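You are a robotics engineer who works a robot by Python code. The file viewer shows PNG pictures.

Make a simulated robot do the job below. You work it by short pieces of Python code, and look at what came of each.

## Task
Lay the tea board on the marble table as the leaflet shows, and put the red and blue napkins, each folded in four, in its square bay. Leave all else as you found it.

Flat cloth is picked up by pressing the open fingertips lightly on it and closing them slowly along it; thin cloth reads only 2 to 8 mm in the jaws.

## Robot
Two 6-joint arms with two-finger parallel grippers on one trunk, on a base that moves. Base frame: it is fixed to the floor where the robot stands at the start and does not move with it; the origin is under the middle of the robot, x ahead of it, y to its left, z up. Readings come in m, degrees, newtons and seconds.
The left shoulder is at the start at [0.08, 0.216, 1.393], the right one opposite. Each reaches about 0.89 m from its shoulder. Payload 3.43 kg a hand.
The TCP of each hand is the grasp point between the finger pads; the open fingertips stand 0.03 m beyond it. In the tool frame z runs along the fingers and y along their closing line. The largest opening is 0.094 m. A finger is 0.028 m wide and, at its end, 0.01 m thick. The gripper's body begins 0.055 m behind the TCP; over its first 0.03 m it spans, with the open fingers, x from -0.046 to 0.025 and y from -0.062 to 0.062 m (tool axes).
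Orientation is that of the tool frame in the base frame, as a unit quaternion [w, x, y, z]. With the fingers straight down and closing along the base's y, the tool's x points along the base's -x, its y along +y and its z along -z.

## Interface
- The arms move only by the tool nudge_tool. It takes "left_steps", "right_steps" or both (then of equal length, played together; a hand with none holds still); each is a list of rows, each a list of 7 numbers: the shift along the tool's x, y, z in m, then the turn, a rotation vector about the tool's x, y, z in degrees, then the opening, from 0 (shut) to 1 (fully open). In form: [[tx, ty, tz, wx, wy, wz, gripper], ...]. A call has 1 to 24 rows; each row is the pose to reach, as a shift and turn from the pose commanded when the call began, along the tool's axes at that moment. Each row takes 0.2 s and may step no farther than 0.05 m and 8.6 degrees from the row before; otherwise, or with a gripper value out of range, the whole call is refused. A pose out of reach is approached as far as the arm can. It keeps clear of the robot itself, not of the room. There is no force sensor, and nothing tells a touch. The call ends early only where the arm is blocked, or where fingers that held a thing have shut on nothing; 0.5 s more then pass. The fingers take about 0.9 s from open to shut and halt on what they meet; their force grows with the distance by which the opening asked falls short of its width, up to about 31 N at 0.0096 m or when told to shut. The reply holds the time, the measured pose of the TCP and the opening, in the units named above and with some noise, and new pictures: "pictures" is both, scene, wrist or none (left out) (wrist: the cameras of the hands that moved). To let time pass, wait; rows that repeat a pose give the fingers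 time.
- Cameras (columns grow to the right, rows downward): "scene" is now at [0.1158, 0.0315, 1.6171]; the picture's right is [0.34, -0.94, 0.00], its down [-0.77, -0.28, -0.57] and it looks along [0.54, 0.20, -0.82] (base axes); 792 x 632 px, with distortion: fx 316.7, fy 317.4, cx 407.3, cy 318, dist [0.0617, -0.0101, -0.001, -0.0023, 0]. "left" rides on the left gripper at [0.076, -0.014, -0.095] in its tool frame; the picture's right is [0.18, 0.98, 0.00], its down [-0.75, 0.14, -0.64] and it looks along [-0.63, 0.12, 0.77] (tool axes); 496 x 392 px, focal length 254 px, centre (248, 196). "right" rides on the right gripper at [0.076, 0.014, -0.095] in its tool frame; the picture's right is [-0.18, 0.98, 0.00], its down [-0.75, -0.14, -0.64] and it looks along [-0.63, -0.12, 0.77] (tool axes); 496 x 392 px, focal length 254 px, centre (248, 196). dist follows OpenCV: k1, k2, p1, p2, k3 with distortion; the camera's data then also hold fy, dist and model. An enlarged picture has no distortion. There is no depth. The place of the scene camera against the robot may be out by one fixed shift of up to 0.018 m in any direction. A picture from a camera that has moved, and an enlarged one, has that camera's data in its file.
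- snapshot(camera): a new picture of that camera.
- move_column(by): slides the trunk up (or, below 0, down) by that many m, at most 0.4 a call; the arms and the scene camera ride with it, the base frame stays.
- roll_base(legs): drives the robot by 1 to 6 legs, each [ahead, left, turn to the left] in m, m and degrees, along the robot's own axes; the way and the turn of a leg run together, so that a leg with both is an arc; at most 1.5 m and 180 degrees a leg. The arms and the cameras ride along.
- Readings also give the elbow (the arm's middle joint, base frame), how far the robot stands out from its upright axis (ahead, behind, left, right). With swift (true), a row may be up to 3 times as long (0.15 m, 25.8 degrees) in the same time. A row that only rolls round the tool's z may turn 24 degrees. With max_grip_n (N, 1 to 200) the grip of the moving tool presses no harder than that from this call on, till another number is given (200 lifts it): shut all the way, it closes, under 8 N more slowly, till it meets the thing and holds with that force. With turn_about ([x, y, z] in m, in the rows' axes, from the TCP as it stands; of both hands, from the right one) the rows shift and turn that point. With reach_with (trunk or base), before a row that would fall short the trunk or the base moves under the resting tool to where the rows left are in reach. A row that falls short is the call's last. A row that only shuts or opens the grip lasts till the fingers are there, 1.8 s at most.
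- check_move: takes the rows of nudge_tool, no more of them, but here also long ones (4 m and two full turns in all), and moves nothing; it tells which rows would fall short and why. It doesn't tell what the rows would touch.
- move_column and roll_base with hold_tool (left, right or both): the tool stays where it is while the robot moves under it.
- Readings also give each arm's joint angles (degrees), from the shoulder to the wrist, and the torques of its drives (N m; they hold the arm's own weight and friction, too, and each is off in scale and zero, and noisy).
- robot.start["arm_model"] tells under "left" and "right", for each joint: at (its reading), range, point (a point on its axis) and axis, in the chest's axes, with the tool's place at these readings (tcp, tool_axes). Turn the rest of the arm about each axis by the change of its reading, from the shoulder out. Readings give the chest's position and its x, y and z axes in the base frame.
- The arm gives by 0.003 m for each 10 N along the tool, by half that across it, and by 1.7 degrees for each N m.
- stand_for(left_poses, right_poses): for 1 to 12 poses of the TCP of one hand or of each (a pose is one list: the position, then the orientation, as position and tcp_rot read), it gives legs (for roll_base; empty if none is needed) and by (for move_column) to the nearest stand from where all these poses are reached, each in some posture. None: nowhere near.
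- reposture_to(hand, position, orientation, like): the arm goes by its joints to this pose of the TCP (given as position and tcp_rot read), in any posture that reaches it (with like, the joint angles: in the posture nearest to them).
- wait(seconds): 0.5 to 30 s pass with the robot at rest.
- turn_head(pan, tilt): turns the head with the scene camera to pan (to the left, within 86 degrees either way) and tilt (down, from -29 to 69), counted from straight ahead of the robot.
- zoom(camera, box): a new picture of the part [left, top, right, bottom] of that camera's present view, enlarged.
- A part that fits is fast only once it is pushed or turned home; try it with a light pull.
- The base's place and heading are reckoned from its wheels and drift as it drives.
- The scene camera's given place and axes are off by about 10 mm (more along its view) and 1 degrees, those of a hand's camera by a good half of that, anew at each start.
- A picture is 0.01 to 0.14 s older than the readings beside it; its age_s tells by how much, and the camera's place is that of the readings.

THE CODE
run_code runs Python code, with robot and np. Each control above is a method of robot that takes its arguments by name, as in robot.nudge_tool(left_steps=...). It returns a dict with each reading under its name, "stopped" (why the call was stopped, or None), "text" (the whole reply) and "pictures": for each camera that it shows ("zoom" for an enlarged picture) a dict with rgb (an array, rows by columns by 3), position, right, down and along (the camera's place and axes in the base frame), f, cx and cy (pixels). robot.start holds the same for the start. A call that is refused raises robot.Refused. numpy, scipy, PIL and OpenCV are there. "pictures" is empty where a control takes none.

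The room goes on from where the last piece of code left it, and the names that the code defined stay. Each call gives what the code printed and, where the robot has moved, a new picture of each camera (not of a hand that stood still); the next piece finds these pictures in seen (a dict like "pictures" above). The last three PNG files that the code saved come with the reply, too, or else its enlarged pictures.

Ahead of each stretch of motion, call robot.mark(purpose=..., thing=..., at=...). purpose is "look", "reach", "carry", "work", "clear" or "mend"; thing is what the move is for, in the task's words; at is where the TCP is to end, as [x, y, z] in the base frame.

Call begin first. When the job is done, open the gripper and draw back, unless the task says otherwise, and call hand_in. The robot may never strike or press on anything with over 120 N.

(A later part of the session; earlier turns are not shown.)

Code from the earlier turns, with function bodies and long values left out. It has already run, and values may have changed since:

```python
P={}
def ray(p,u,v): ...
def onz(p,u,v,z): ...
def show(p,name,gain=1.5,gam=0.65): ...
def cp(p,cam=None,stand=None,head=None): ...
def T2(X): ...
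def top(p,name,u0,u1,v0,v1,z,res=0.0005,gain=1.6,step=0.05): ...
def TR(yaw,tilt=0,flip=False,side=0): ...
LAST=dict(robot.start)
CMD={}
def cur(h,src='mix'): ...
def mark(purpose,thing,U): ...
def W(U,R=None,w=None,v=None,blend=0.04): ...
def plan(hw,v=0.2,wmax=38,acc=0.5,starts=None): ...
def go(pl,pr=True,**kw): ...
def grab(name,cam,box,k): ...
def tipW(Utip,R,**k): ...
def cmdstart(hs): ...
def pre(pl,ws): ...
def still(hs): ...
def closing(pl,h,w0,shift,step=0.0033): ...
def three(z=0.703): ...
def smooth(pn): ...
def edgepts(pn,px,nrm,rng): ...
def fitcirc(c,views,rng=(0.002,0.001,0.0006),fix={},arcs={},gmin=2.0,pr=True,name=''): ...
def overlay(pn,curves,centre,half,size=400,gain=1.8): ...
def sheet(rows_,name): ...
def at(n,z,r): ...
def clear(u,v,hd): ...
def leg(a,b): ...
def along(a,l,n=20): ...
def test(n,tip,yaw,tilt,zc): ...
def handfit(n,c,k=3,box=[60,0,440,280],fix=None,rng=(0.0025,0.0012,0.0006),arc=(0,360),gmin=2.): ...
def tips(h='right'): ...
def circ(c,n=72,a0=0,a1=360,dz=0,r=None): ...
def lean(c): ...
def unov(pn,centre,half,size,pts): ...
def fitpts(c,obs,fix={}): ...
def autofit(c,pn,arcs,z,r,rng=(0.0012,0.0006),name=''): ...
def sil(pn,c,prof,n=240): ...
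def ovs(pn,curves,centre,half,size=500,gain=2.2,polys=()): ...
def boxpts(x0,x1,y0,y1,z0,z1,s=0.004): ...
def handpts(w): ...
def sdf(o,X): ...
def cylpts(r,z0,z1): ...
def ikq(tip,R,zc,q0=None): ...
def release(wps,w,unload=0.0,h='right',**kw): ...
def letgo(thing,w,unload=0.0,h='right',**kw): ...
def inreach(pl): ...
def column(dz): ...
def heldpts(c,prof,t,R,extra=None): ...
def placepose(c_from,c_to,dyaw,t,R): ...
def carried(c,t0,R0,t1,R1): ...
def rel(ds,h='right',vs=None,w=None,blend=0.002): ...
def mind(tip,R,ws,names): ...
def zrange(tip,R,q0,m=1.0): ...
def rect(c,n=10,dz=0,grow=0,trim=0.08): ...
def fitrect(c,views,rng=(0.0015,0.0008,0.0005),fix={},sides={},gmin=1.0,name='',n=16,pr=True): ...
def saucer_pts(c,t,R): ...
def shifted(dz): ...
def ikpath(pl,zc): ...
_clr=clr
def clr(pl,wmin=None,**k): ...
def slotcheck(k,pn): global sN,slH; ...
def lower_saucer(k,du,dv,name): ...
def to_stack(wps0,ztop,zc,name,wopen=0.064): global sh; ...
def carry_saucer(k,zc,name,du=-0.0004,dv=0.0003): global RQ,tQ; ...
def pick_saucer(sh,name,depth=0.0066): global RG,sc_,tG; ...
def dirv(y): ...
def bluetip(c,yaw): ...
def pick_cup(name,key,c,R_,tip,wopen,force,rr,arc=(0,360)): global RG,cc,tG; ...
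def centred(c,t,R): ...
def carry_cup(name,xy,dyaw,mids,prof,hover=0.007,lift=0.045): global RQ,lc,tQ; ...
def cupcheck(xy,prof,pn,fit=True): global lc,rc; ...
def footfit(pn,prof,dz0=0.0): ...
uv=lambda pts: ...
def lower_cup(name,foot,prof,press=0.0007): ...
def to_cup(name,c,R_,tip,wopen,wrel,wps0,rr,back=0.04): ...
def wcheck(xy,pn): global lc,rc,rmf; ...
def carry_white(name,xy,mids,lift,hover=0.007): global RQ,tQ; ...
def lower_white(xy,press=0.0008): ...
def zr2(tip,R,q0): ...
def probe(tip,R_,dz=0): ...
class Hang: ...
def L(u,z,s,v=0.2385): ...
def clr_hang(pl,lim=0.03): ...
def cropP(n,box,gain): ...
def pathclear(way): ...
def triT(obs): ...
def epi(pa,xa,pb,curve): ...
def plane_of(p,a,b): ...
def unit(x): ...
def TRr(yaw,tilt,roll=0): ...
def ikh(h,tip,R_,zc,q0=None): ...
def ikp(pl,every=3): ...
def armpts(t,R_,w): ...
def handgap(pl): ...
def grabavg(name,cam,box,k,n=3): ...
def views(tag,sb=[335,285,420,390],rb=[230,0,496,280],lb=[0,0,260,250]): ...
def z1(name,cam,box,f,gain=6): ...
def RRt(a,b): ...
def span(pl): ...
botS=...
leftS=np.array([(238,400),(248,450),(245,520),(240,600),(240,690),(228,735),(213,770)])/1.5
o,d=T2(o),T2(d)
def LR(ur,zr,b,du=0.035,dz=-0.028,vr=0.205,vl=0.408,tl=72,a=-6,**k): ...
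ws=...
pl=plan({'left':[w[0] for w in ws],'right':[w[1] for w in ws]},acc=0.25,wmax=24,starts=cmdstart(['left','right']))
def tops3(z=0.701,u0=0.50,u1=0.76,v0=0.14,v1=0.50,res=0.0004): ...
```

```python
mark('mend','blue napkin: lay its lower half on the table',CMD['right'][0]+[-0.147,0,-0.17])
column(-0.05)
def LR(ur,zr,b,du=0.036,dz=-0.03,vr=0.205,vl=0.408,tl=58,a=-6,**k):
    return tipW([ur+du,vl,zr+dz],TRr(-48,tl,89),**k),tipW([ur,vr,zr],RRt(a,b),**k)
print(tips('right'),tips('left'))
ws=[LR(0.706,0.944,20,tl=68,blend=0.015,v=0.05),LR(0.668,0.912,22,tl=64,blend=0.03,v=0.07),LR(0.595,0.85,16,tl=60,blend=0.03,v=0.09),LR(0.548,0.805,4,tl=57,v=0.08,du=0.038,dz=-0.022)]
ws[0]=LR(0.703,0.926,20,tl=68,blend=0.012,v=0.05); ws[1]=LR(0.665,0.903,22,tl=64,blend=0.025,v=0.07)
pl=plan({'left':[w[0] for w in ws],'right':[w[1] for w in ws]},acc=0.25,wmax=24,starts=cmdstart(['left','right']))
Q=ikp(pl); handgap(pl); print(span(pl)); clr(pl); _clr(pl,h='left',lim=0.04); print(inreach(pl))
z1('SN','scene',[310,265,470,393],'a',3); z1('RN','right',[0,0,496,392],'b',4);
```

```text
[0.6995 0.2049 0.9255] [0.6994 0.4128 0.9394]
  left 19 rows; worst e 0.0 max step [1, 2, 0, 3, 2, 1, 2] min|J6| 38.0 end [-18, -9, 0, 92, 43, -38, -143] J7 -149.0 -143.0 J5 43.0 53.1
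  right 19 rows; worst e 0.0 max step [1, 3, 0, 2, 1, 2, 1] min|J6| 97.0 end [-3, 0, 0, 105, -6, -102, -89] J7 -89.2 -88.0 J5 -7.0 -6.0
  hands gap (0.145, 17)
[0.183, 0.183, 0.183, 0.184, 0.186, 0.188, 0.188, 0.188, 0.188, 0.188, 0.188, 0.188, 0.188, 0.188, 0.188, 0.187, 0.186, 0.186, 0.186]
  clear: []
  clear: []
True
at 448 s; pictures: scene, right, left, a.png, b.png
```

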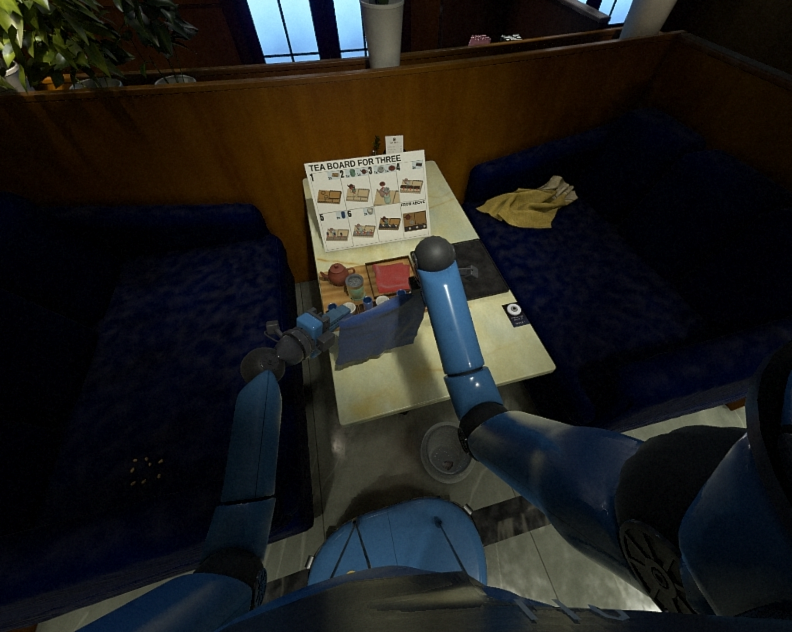

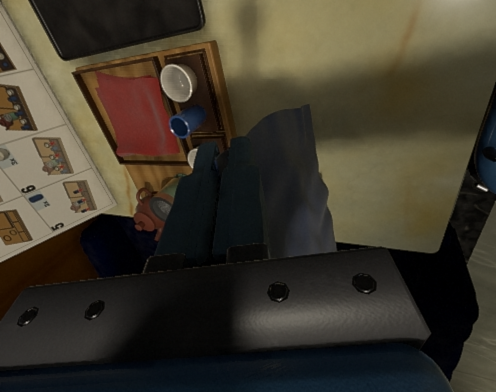

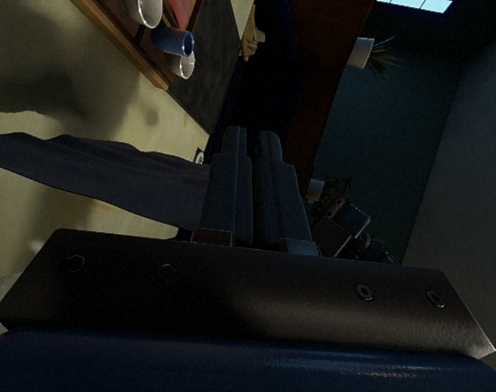

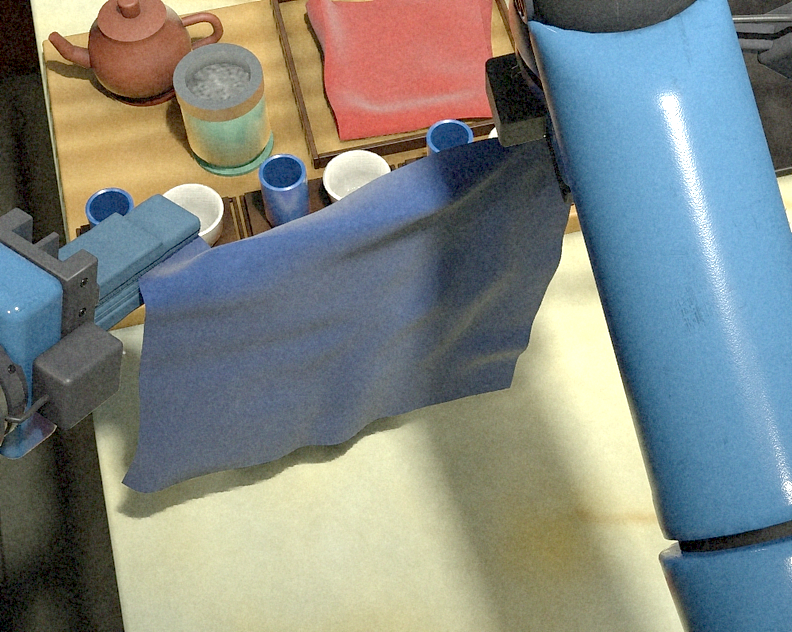

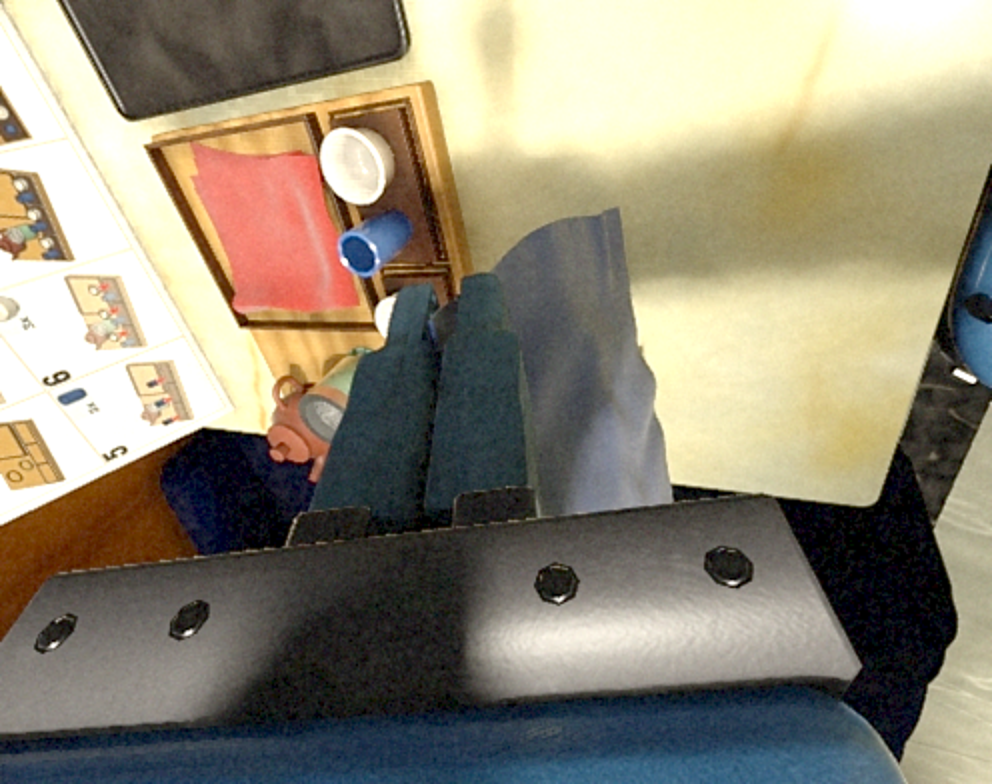

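```python
ws[0]=LR(0.705,0.930,20,tl=68,blend=0.01,v=0.045)
pl=plan({'left':[w[0] for w in ws],'right':[w[1] for w in ws]},acc=0.25,wmax=24,starts=cmdstart(['left','right']))
if inreach(pl) and max(span(pl))<0.192:
    r=go(pl); tops3()
```

```text
t 456.0 chest [0.0978 0.4278 1.3504] -0.31
  left [0.5689 0.4267 0.7988] read-cam [ 0.6 -0.6 -0.8] z [ 0.561 -0.624 -0.544] y [ 0.38  -0.389  0.839] w 0.0058 q [-17.5, -9.1, 0.0, 91.8, 43.4, -38.0, -143.1] tq [0.84, 6.97, 0.66, 9.12, 0.51, 0.72, 0.07]
  right [0.5453 0.2076 0.8351] read-cam [ 1.  -0.1  1.4] z [ 0.074 -0.106 -0.992] y [-0.997 -0.002 -0.074] w 0.0061 q [-3.2, 0.4, 0.0, 105.5, -6.5, -102.0, -88.6] tq [-0.65, 8.9, -0.33, 7.02, -0.15, 0.04, 0.1]
  err left [-0.9  0.4 -0.7] [-0.22  0.15  0.15]
  err right [-0.7 -0.5  0.3] [-0.08 -0.25  0.1 ]
at 461 s; pictures: scene, right, left, a.png, b.png, c.png
```

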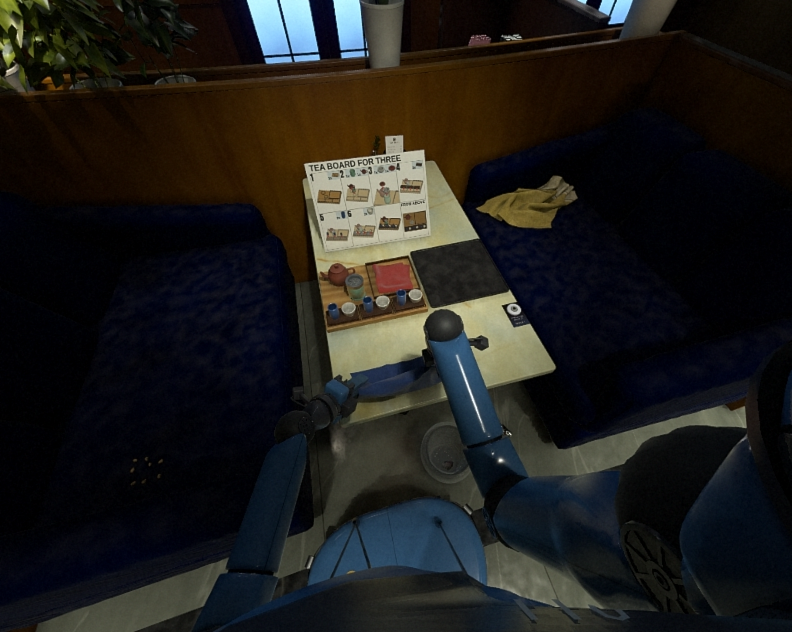

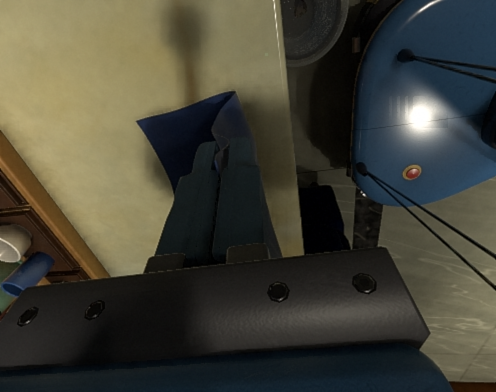

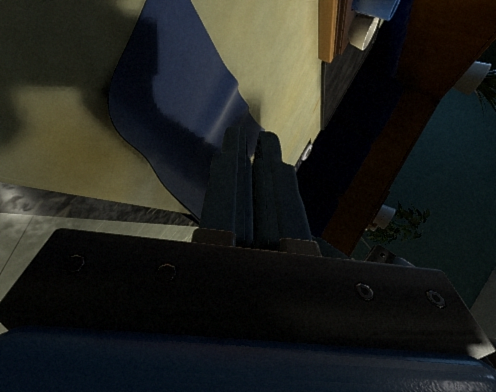

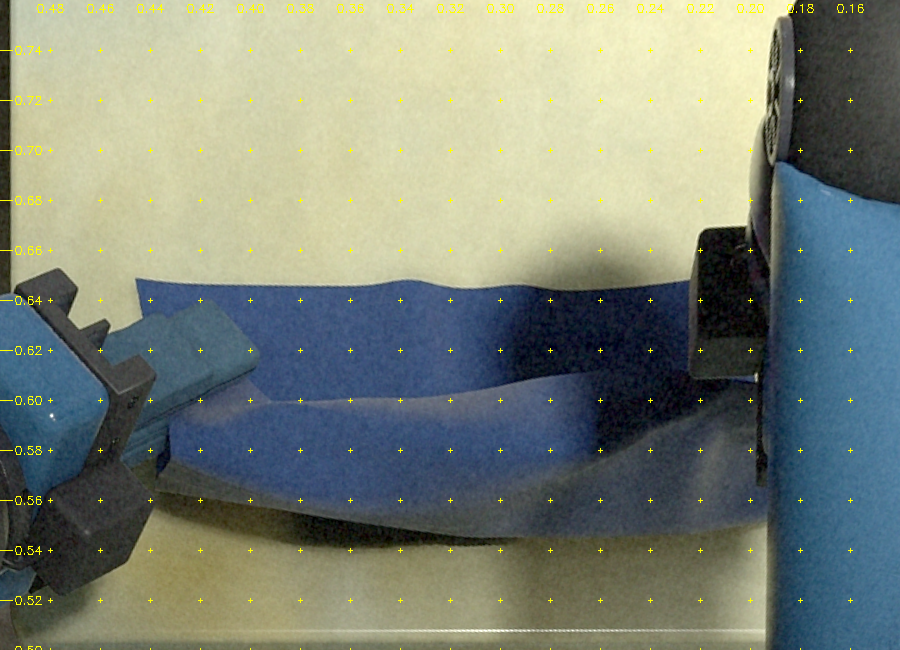

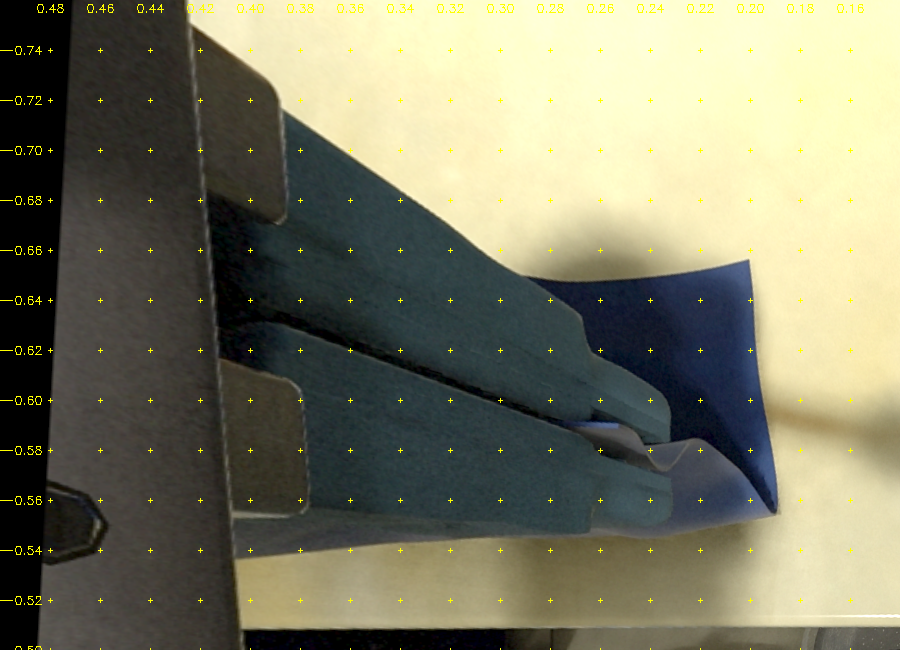

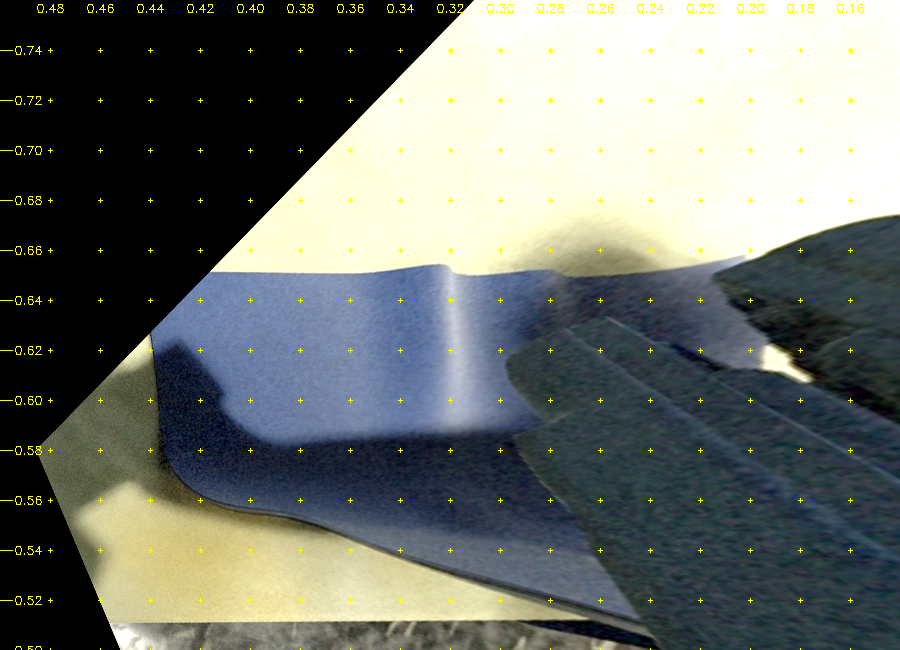

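```python
def LW(u,v,z,tl=57,**k): return tipW([u,v,z],TRr(-48,tl,89),**k)
def RW(u,v,z,b,a=-6,**k): return tipW([u,v,z],RRt(a,b),**k)
pl=plan({'left':[LW(0.598,0.413,0.765,blend=0.015,v=0.06),LW(0.630,0.419,0.743,blend=0.015,v=0.06),LW(0.654,0.422,0.725,v=0.045)],
         'right':[RW(0.566,0.207,0.778,-5,blend=0.015),RW(0.604,0.21,0.745,-7,blend=0.015),RW(0.631,0.212,0.714,-4)]},acc=0.25,wmax=24,starts=cmdstart(['left','right']))
Q=ikp(pl); handgap(pl); print(span(pl)); clr(pl,lim=0.02); _clr(pl,h='left',lim=0.03)
if inreach(pl) and max(span(pl))<0.196:
    mark('mend','blue napkin: fold the upper half over',pl['path']['right'][-1][0]); r=go(pl); tops3(z=0.702)
    z1('RN','right',[60,30,400,299],'b2',4); z1('LN','left',[0,0,340,269],'c2',5);
```

```text
Traceback (most recent call last):
  File "code220", line 3, in <module>
    pl=plan({'left':[LW(0.598,0.413,0.765,blend=0.015,v=0.06),LW(0.630,0.419,0.743,blend=0.015,v=0.06),LW(0.654,0.422,0.725,v=0.045)],
                     ~~^^^^^^^^^^^^^^^^^^^^^^^^^^^^^^^^^^^^^^
TypeError: LW() got multiple values for argument 'v'
at 461 s; pictures: none, as the robot has not moved
```

```python
def LW(u_,v_,z_,tl=57,**k): return tipW([u_,v_,z_],TRr(-48,tl,89),**k)
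def RW(u_,v_,z_,b,a=-6,**k): return tipW([u_,v_,z_],RRt(a,b),**k)
pl=plan({'left':[LW(0.598,0.413,0.765,blend=0.015,v=0.06),LW(0.630,0.419,0.743,blend=0.015,v=0.06),LW(0.654,0.422,0.725,v=0.045)],
         'right':[RW(0.566,0.207,0.778,-5,blend=0.015),RW(0.604,0.21,0.745,-7,blend=0.015),RW(0.631,0.212,0.714,-4)]},acc=0.25,wmax=24,starts=cmdstart(['left','right']))
Q=ikp(pl); handgap(pl); print(span(pl)); clr(pl,lim=0.02); _clr(pl,h='left',lim=0.03)
if inreach(pl) and max(span(pl))<0.196:
    mark('mend','blue napkin: fold the upper half over',pl['path']['right'][-1][0]); r=go(pl); tops3(z=0.702)
    show(P['R_'],'b',gain=4); show(P['L_'],'c',gain=5)
```

```text
left 13 rows; worst e 0.0 max step [1, 2, 0, 3, 2, 1, 2] min|J6| 35.0 end [-12, 4, 0, 67, 59, -35, -164] J7 -164.0 -143.0 J5 43.4 59.0
  right 13 rows; worst e 0.0 max step [0, 3, 0, 5, 0, 3, 1] min|J6| 87.0 end [-3, 20, 0, 62, -6, -87, -87] J7 -89.0 -87.0 J5 -6.5 -6.0
  hands gap (0.146, 0)
[0.186, 0.186, 0.186, 0.186, 0.186, 0.186, 0.186, 0.186, 0.186, 0.186, 0.186, 0.186, 0.186]
  clear: [('table', 'fm', 13.1, 13.0), ('table', 'fp', 13.9, 13.0)]
  clear: [('table', 'fm', 17.3, 13.0), ('table', 'body', 20.6, 13.0), ('table', 'fp', 26.1, 13.0)]
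t 467.9 chest [0.0976 0.4278 1.3504] -0.31
  left [0.6363 0.4407 0.7413] read-cam [ 0.5 -0.7 -1.1] z [ 0.562 -0.62  -0.547] y [ 0.379 -0.395  0.837] w 0.0058 q [-12.2, 4.2, 0.0, 66.7, 58.9, -34.5, -164.3] tq [1.4, 10.04, 0.89, 9.12, 0.52, 0.31, 0.08]
  right [0.6326 0.2143 0.7444] read-cam [0.5 0.3 1.2] z [-0.069 -0.107 -0.992] y [-0.998 -0.     0.069] w 0.0061 q [-3.3, 20.3, 0.0, 62.9, -6.0, -87.5, -86.7] tq [-0.54, 15.31, -0.26, 6.31, -0.15, -0.09, 0.11]
  err left [-0.7  0.   0. ] [0.16 0.02 0.14]
  err right [-0.3 -0.8  0.6] [-0.12 -0.12 -0.01]
at 473 s; pictures: scene, right, left, a.png, b.png, c.png
```

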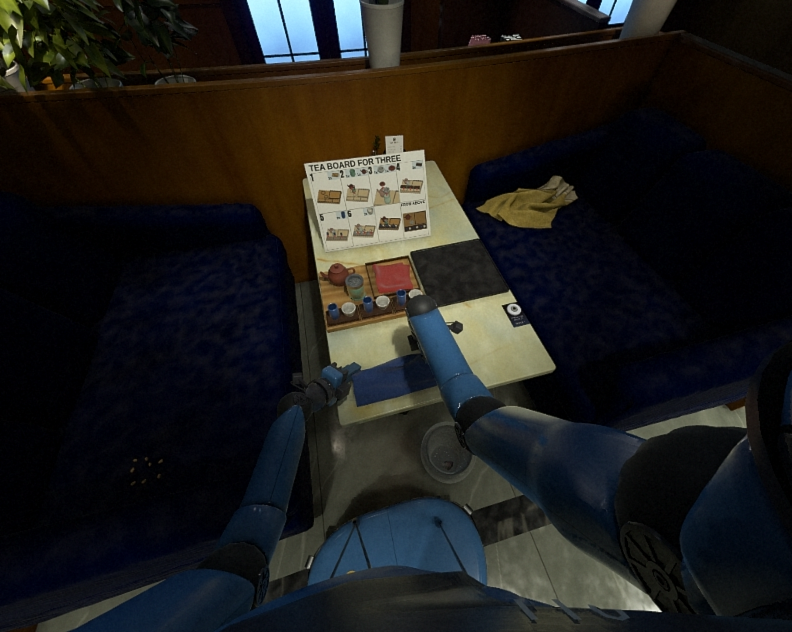

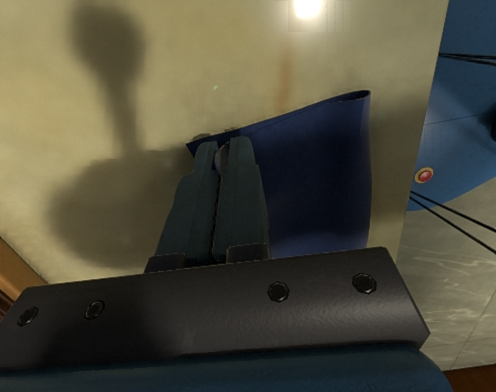

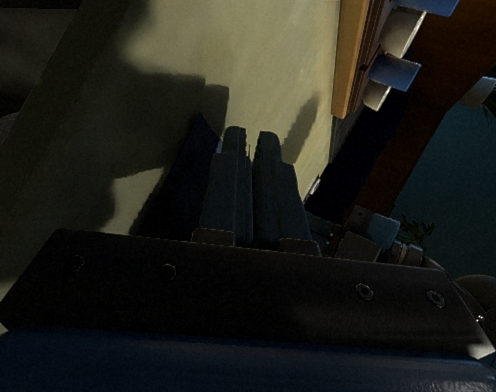

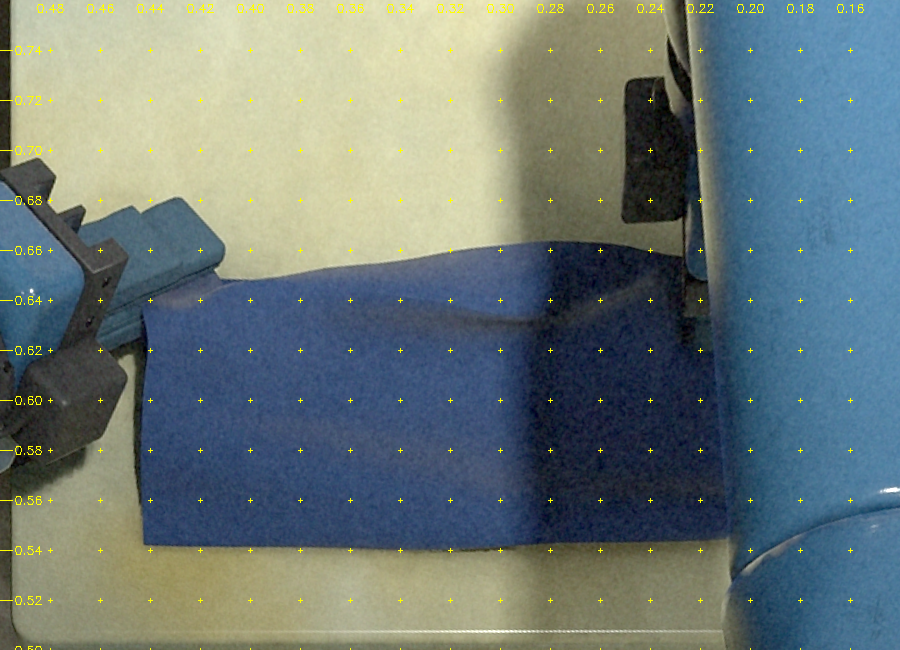

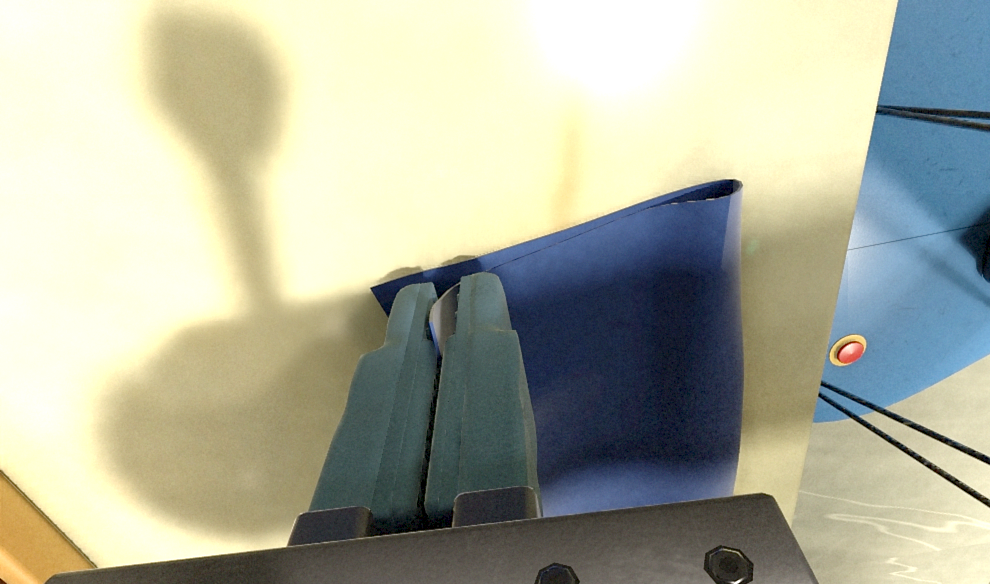

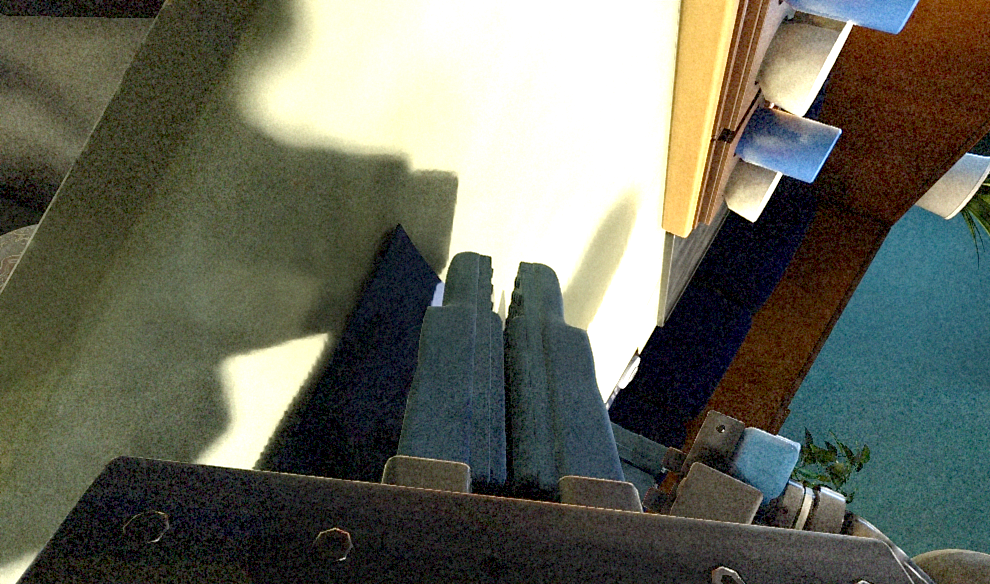

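```python
def oz(n,x,y,z): return T2(onz(cp(n),x,y,z)).round(4)
print('lower R',oz('R_',371,288,0.7015),'lower L',oz('L_',399,224,0.7015))
print('fold R',oz('R_',742,187,0.705),oz('R_',741,300,0.705),oz('R_',737,490,0.705),'lower edge',oz('R_',560,228,0.7015),oz('R_',700,183,0.7015))
print('top edge R',oz('R_',560,243,0.704),oz('R_',660,205,0.706),oz('R_',495,268,0.706))
print('lower L side',oz('L_',330,340,0.7015),oz('L_',262,465,0.7015))
top(cp('R_'),'b',0.50,0.70,0.17,0.33,0.703,res=0.0002,gain=4,step=0.01)
top(cp('L_'),'c',0.50,0.70,0.34,0.50,0.702,res=0.0002,gain=7,step=0.01);
```

```text
lower R [0.655  0.2013 0.7015] lower L [0.6561 0.4451 0.7015]
fold R [0.5484 0.1929 0.705 ] [0.5459 0.2268 0.705 ] [0.5406 0.3108 0.705 ] lower edge [0.5976 0.195  0.7015] [0.5584 0.1906 0.7015]
top edge R [0.5984 0.1984 0.704 ] [0.5708 0.1929 0.706 ] [0.6177 0.2011 0.706 ]
lower L side [0.6226 0.4458 0.7015] [0.587  0.4444 0.7015]
at 473 s; pictures: b.png, c.png
```

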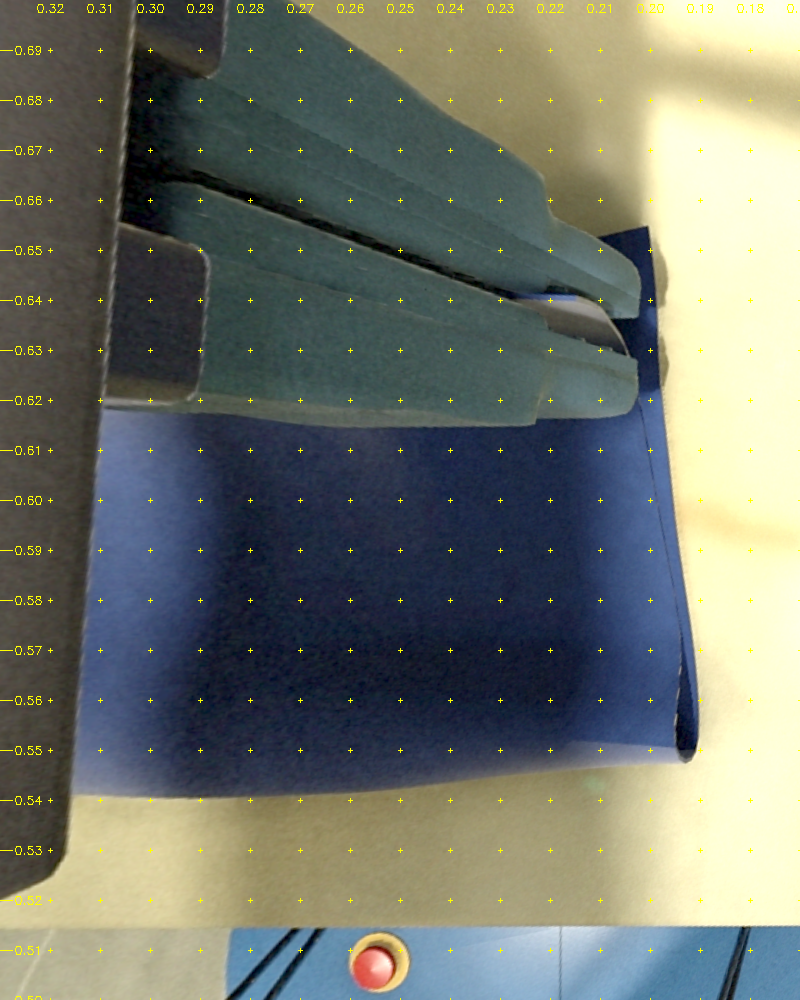

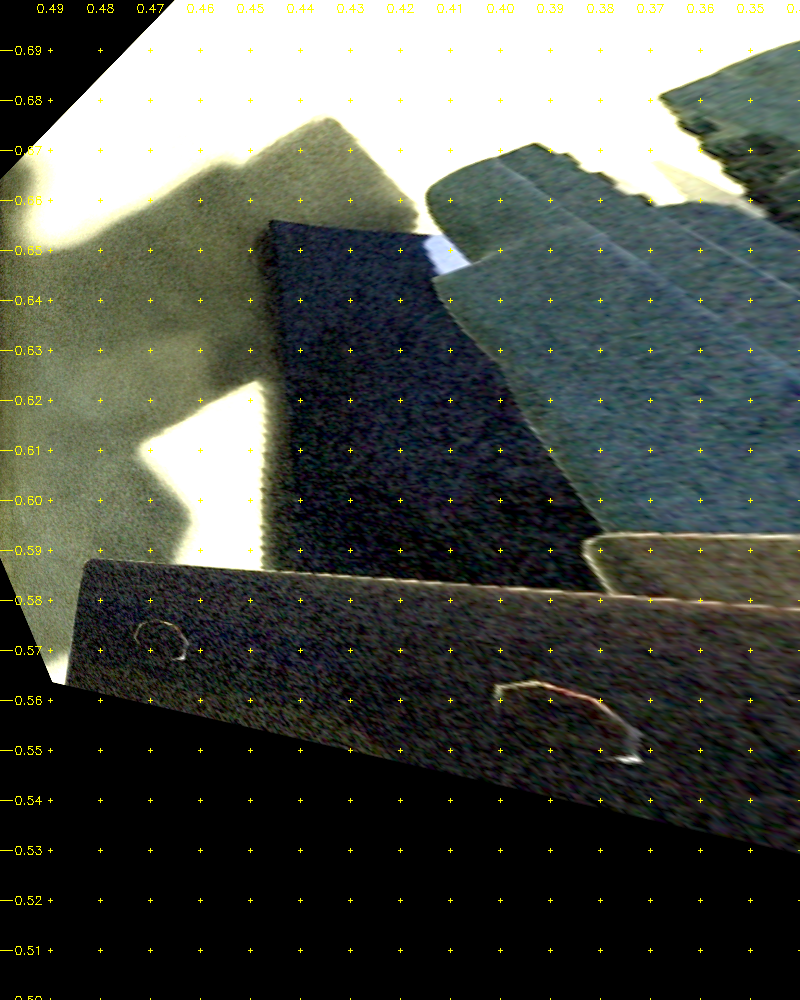

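```python
letgo('blue napkin',0.02,h='left')
RLp=TRr(0,37,90); parkL=np.array([0.574,0.656,1.037])
Rn=TR(0,0)
pl=plan({'left':[LW(0.654,0.462,0.726,w=0.02,v=0.045,blend=0.004),LW(0.650,0.485,0.745,tl=54,w=0.025,v=0.045,blend=0.008),tipW([0.645,0.515,0.785],TRr(-40,50,90),w=0.03,v=0.08,blend=0.02),W(parkL,RLp,w=0.06,v=0.2)],
         'right':[RW(0.631,0.212,0.714,-4,w=0.0),RW(0.649,0.212,0.715,-4,w=0.042),RW(0.649,0.214,0.752,-3,w=0.045),tipW([0.598,0.312,0.775],Rn,w=0.055)]},acc=0.35,wmax=40,starts=cmdstart(['left','right']))
Q=ikp(pl); handgap(pl); clr(pl,lim=0.02); _clr(pl,h='left',lim=0.03)
print([round(p[2],3) for p in pl['path']['right']])
if inreach(pl):
    mark('clear','blue napkin',pl['path']['right'][-1][0]); r=go(pl); tops3(z=0.703)
```

```text
left 25 rows; worst e 0.0 max step [2, 2, 0, 6, 6, 6, 8] min|J6| 34.5 end [3, 0, 0, 139, 2, -101, -92] J7 -168.0 -92.0 J5 2.0 60.0
  right 25 rows; worst e 0.0 max step [1, 1, 0, 4, 1, 2, 9] min|J6| 86.0 end [-14, 12, 0, 85, 0, -98, 13] J7 -87.0 13.0 J5 -6.0 0.0
  hands gap (0.152, 0)
  clear: [('table', 'fm', 12.9, 7.0), ('table', 'fp', 13.9, 0.0)]
  clear: [('table', 'fm', 8.9, 0.0), ('table', 'body', 20.6, 0.0)]
[0.0, 0.0, 0.0, 0.0, 0.002, 0.013, 0.025, 0.037, 0.043, 0.044, 0.045, 0.046, 0.047, 0.047, 0.048, 0.049, 0.05, 0.051, 0.052, 0.053, 0.053, 0.054, 0.055, 0.055, 0.055]
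t 480.8 chest [0.0978 0.4279 1.3504] -0.31
  left [0.5735 0.6562 1.0372] read-cam [ 0.9 -0.8 -0.7] z [ 0.601 -0.    -0.799] y [ 0.799 -0.004  0.601] w 0.0598 q [2.9, -0.5, 0.0, 138.9, 1.7, -101.5, -92.2] tq [0.5, 7.48, 0.69, 7.02, -0.03, 0.98, 0.12]
  right [0.5975 0.3115 0.8054] read-cam [ 0.1 -0.1  1.3] z [ 0.002 -0.002 -1.   ] y [-0.003  1.    -0.002] w 0.0544 q [-13.7, 12.2, 0.0, 85.8, -0.1, -98.0, 13.2] tq [-0.02, 13.76, -0.38, 6.52, 0.07, -0.11, 0.03]
  err left [-0.5  0.2  0.2] [ 0.11  0.05 -0.17]
  err right [-0.5 -0.5  0.4] [-0.12 -0.1   0.15]
at 481 s; pictures: scene, right, left, a.png, b.png, c.png
```

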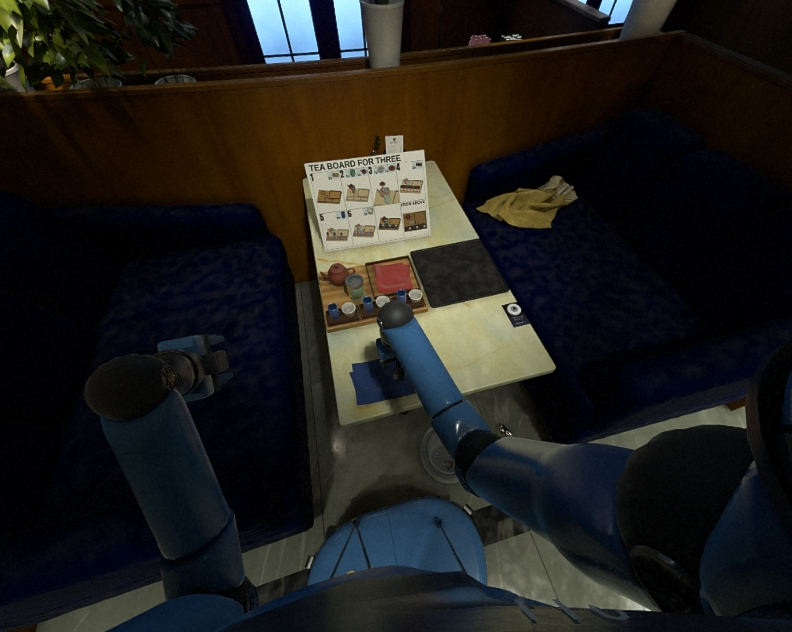

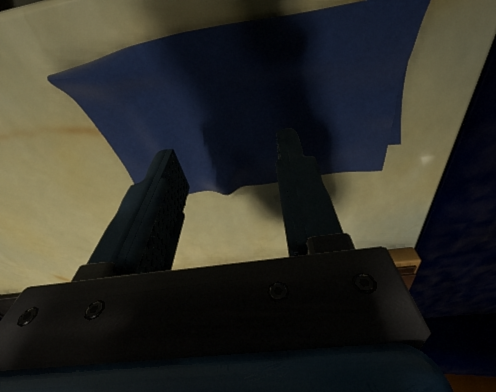

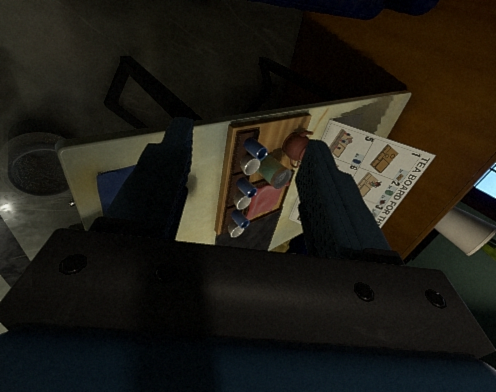

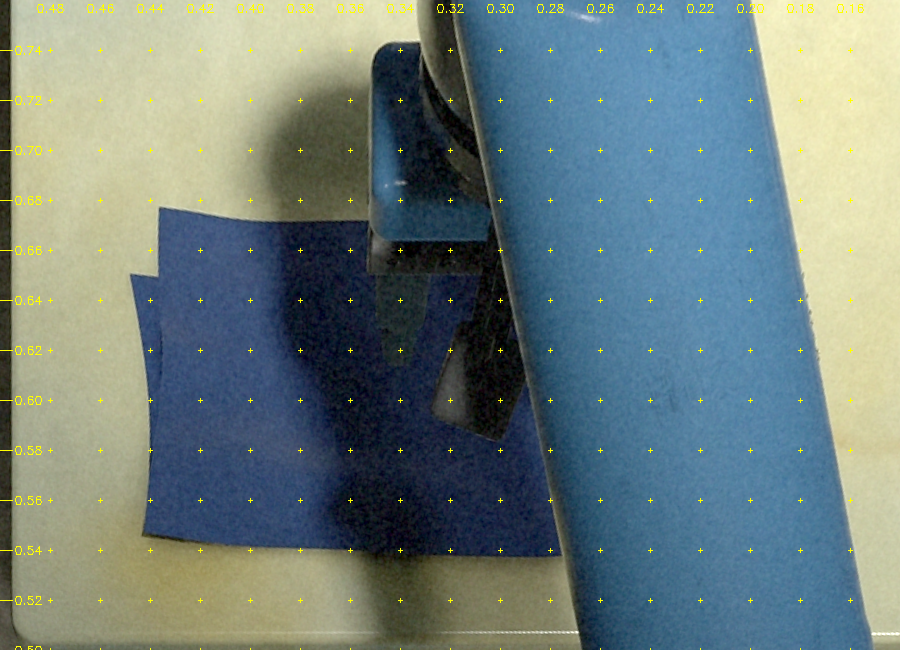

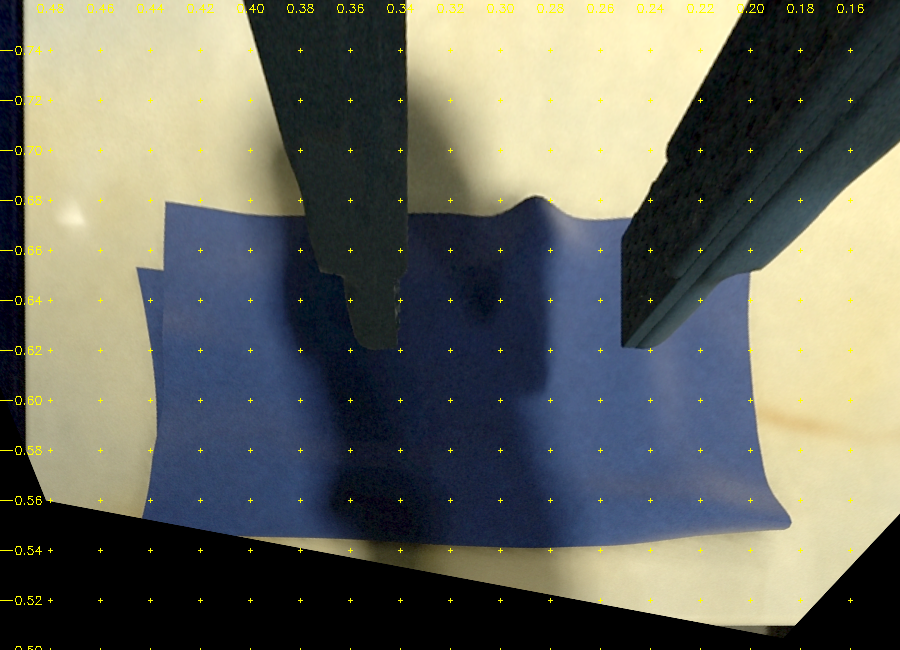

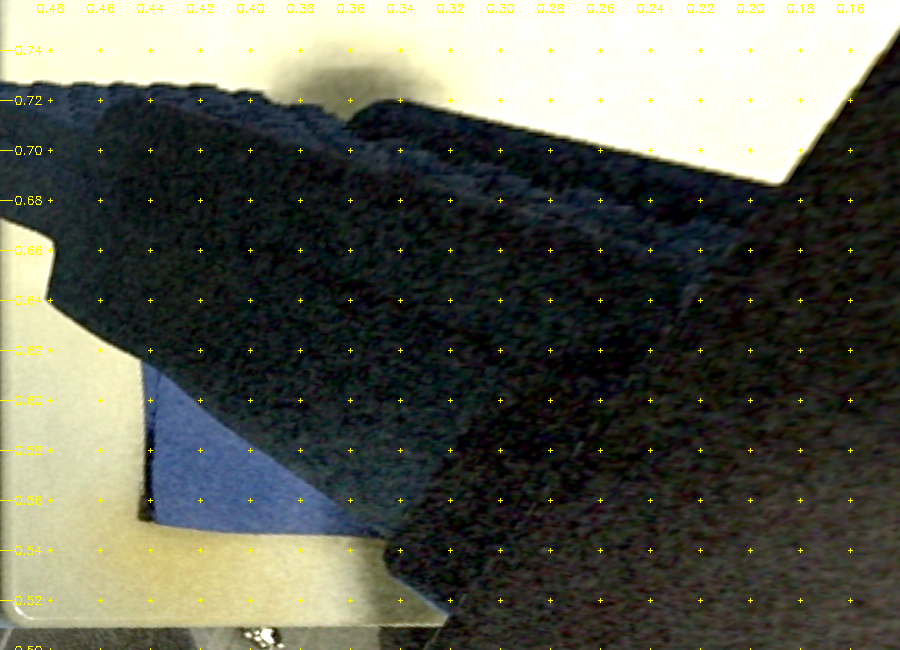

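```python
top(cp('R_'),'b',0.52,0.70,0.17,0.47,0.703,res=0.0002,gain=4,step=0.01)
pl=plan({'right':[tipW([0.602,0.317,0.714],Rn,w=0.055,v=0.09,blend=0.004),tipW([0.602,0.317,0.6988],Rn,w=0.055,v=0.022)]},starts=cmdstart(['right']))
if inreach(pl):
    mark('reach','blue napkin',[0.602,0.317,0.729]); r=go(pl,max_grip_n=200); print(tips())
```

```text
t 482.7 chest [0.0974 0.4279 1.3504] -0.31
  left [0.5735 0.6558 1.0371] read-cam [ 0.9 -0.9 -0.8] z [ 0.601 -0.    -0.799] y [ 0.799 -0.004  0.601] w 0.0598 q [2.9, -0.5, 0.0, 138.8, 1.6, -101.4, -92.1] tq [0.96, 7.08, 0.89, 7.27, 0.05, 0.97, 0.03]
  right [0.6017 0.317  0.7305] read-cam [ 0.4 -0.2  1.2] z [ 0.002 -0.002 -1.   ] y [-0.003  1.    -0.002] w 0.0544 q [-14.2, 14.6, 0.0, 69.0, -0.1, -83.5, 13.7] tq [-0.64, 12.22, -0.3, 5.98, 0.15, -0.16, 0.1]
  err right [-0.3  0.   1.7] [-0.1  -0.14  0.2 ]
[0.6018 0.317  0.7005]
at 483 s; pictures: scene, right, b.png
```

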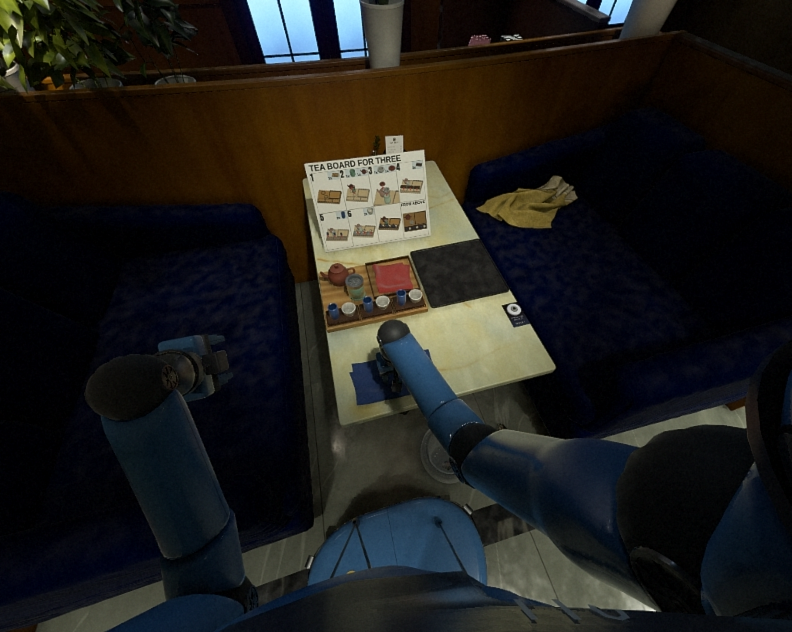

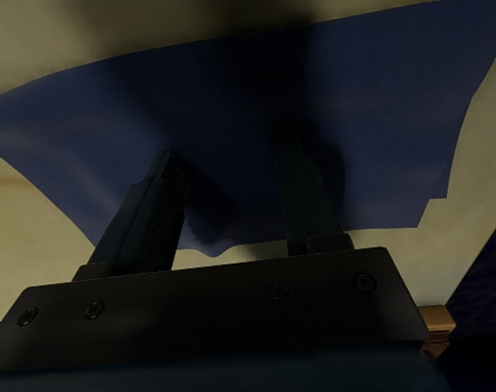

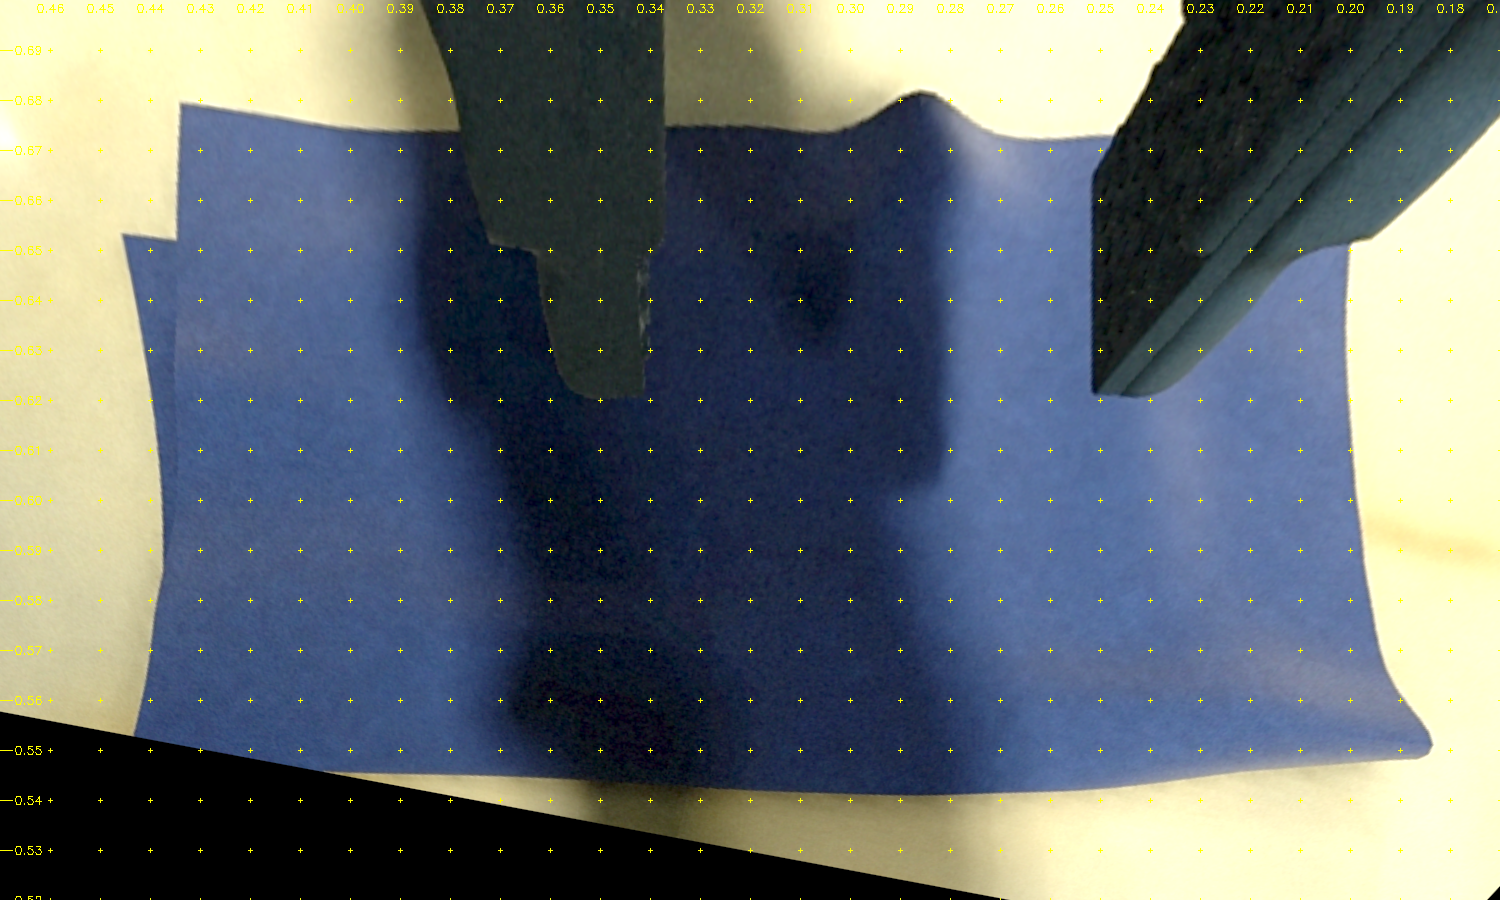

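```python
pl=still(['right']); t,R_,w=pl['path']['right'][0]; pl['path']['right']=[(t+[0,-0.0016,-0.0006],R_,0.052)]
pl=closing(pl,'right',0.052,[0.002,-0.0235,0])
if inreach(pl):
    mark('work','blue napkin: pinch the middle for the second fold',pl['path']['right'][-1][0]); r=go(pl); print(tips())
    grab('HC1','right',[0,0,496,280],3); show(P['HC1'],'b',gain=5)
    z1('SC1','scene',[335,335,445,423],'a',3.5); z1('LC1','left',[70,140,200,243],'c',5)
```

```text
t 486.1 chest [0.0971 0.4282 1.3504] -0.31
  left [0.5732 0.656  1.0371] read-cam [ 0.9 -0.9 -0.8] z [ 0.602 -0.001 -0.799] y [ 0.799 -0.004  0.602] w 0.0598 q [2.9, -0.5, 0.0, 138.8, 1.6, -101.4, -92.1] tq [0.83, 7.65, 0.52, 7.68, 0.07, 0.89, 0.06]
  right [0.6038 0.2929 0.7312] read-cam [ 0.2 -0.1  1.2] z [ 0.004  0.002 -1.   ] y [-0.003  1.     0.002] w 0.0047 q [-11.0, 13.9, 0.0, 70.1, 0.1, -83.8, 10.4] tq [0.53, 10.99, -0.38, 4.69, -0.34, -0.1, 0.03]
  err right [-0.2  1.   3. ] [ 0.1  -0.23  0.19]
[0.604  0.293  0.7012]
at 486 s; pictures: scene, right, b.png, a.png, c.png
```

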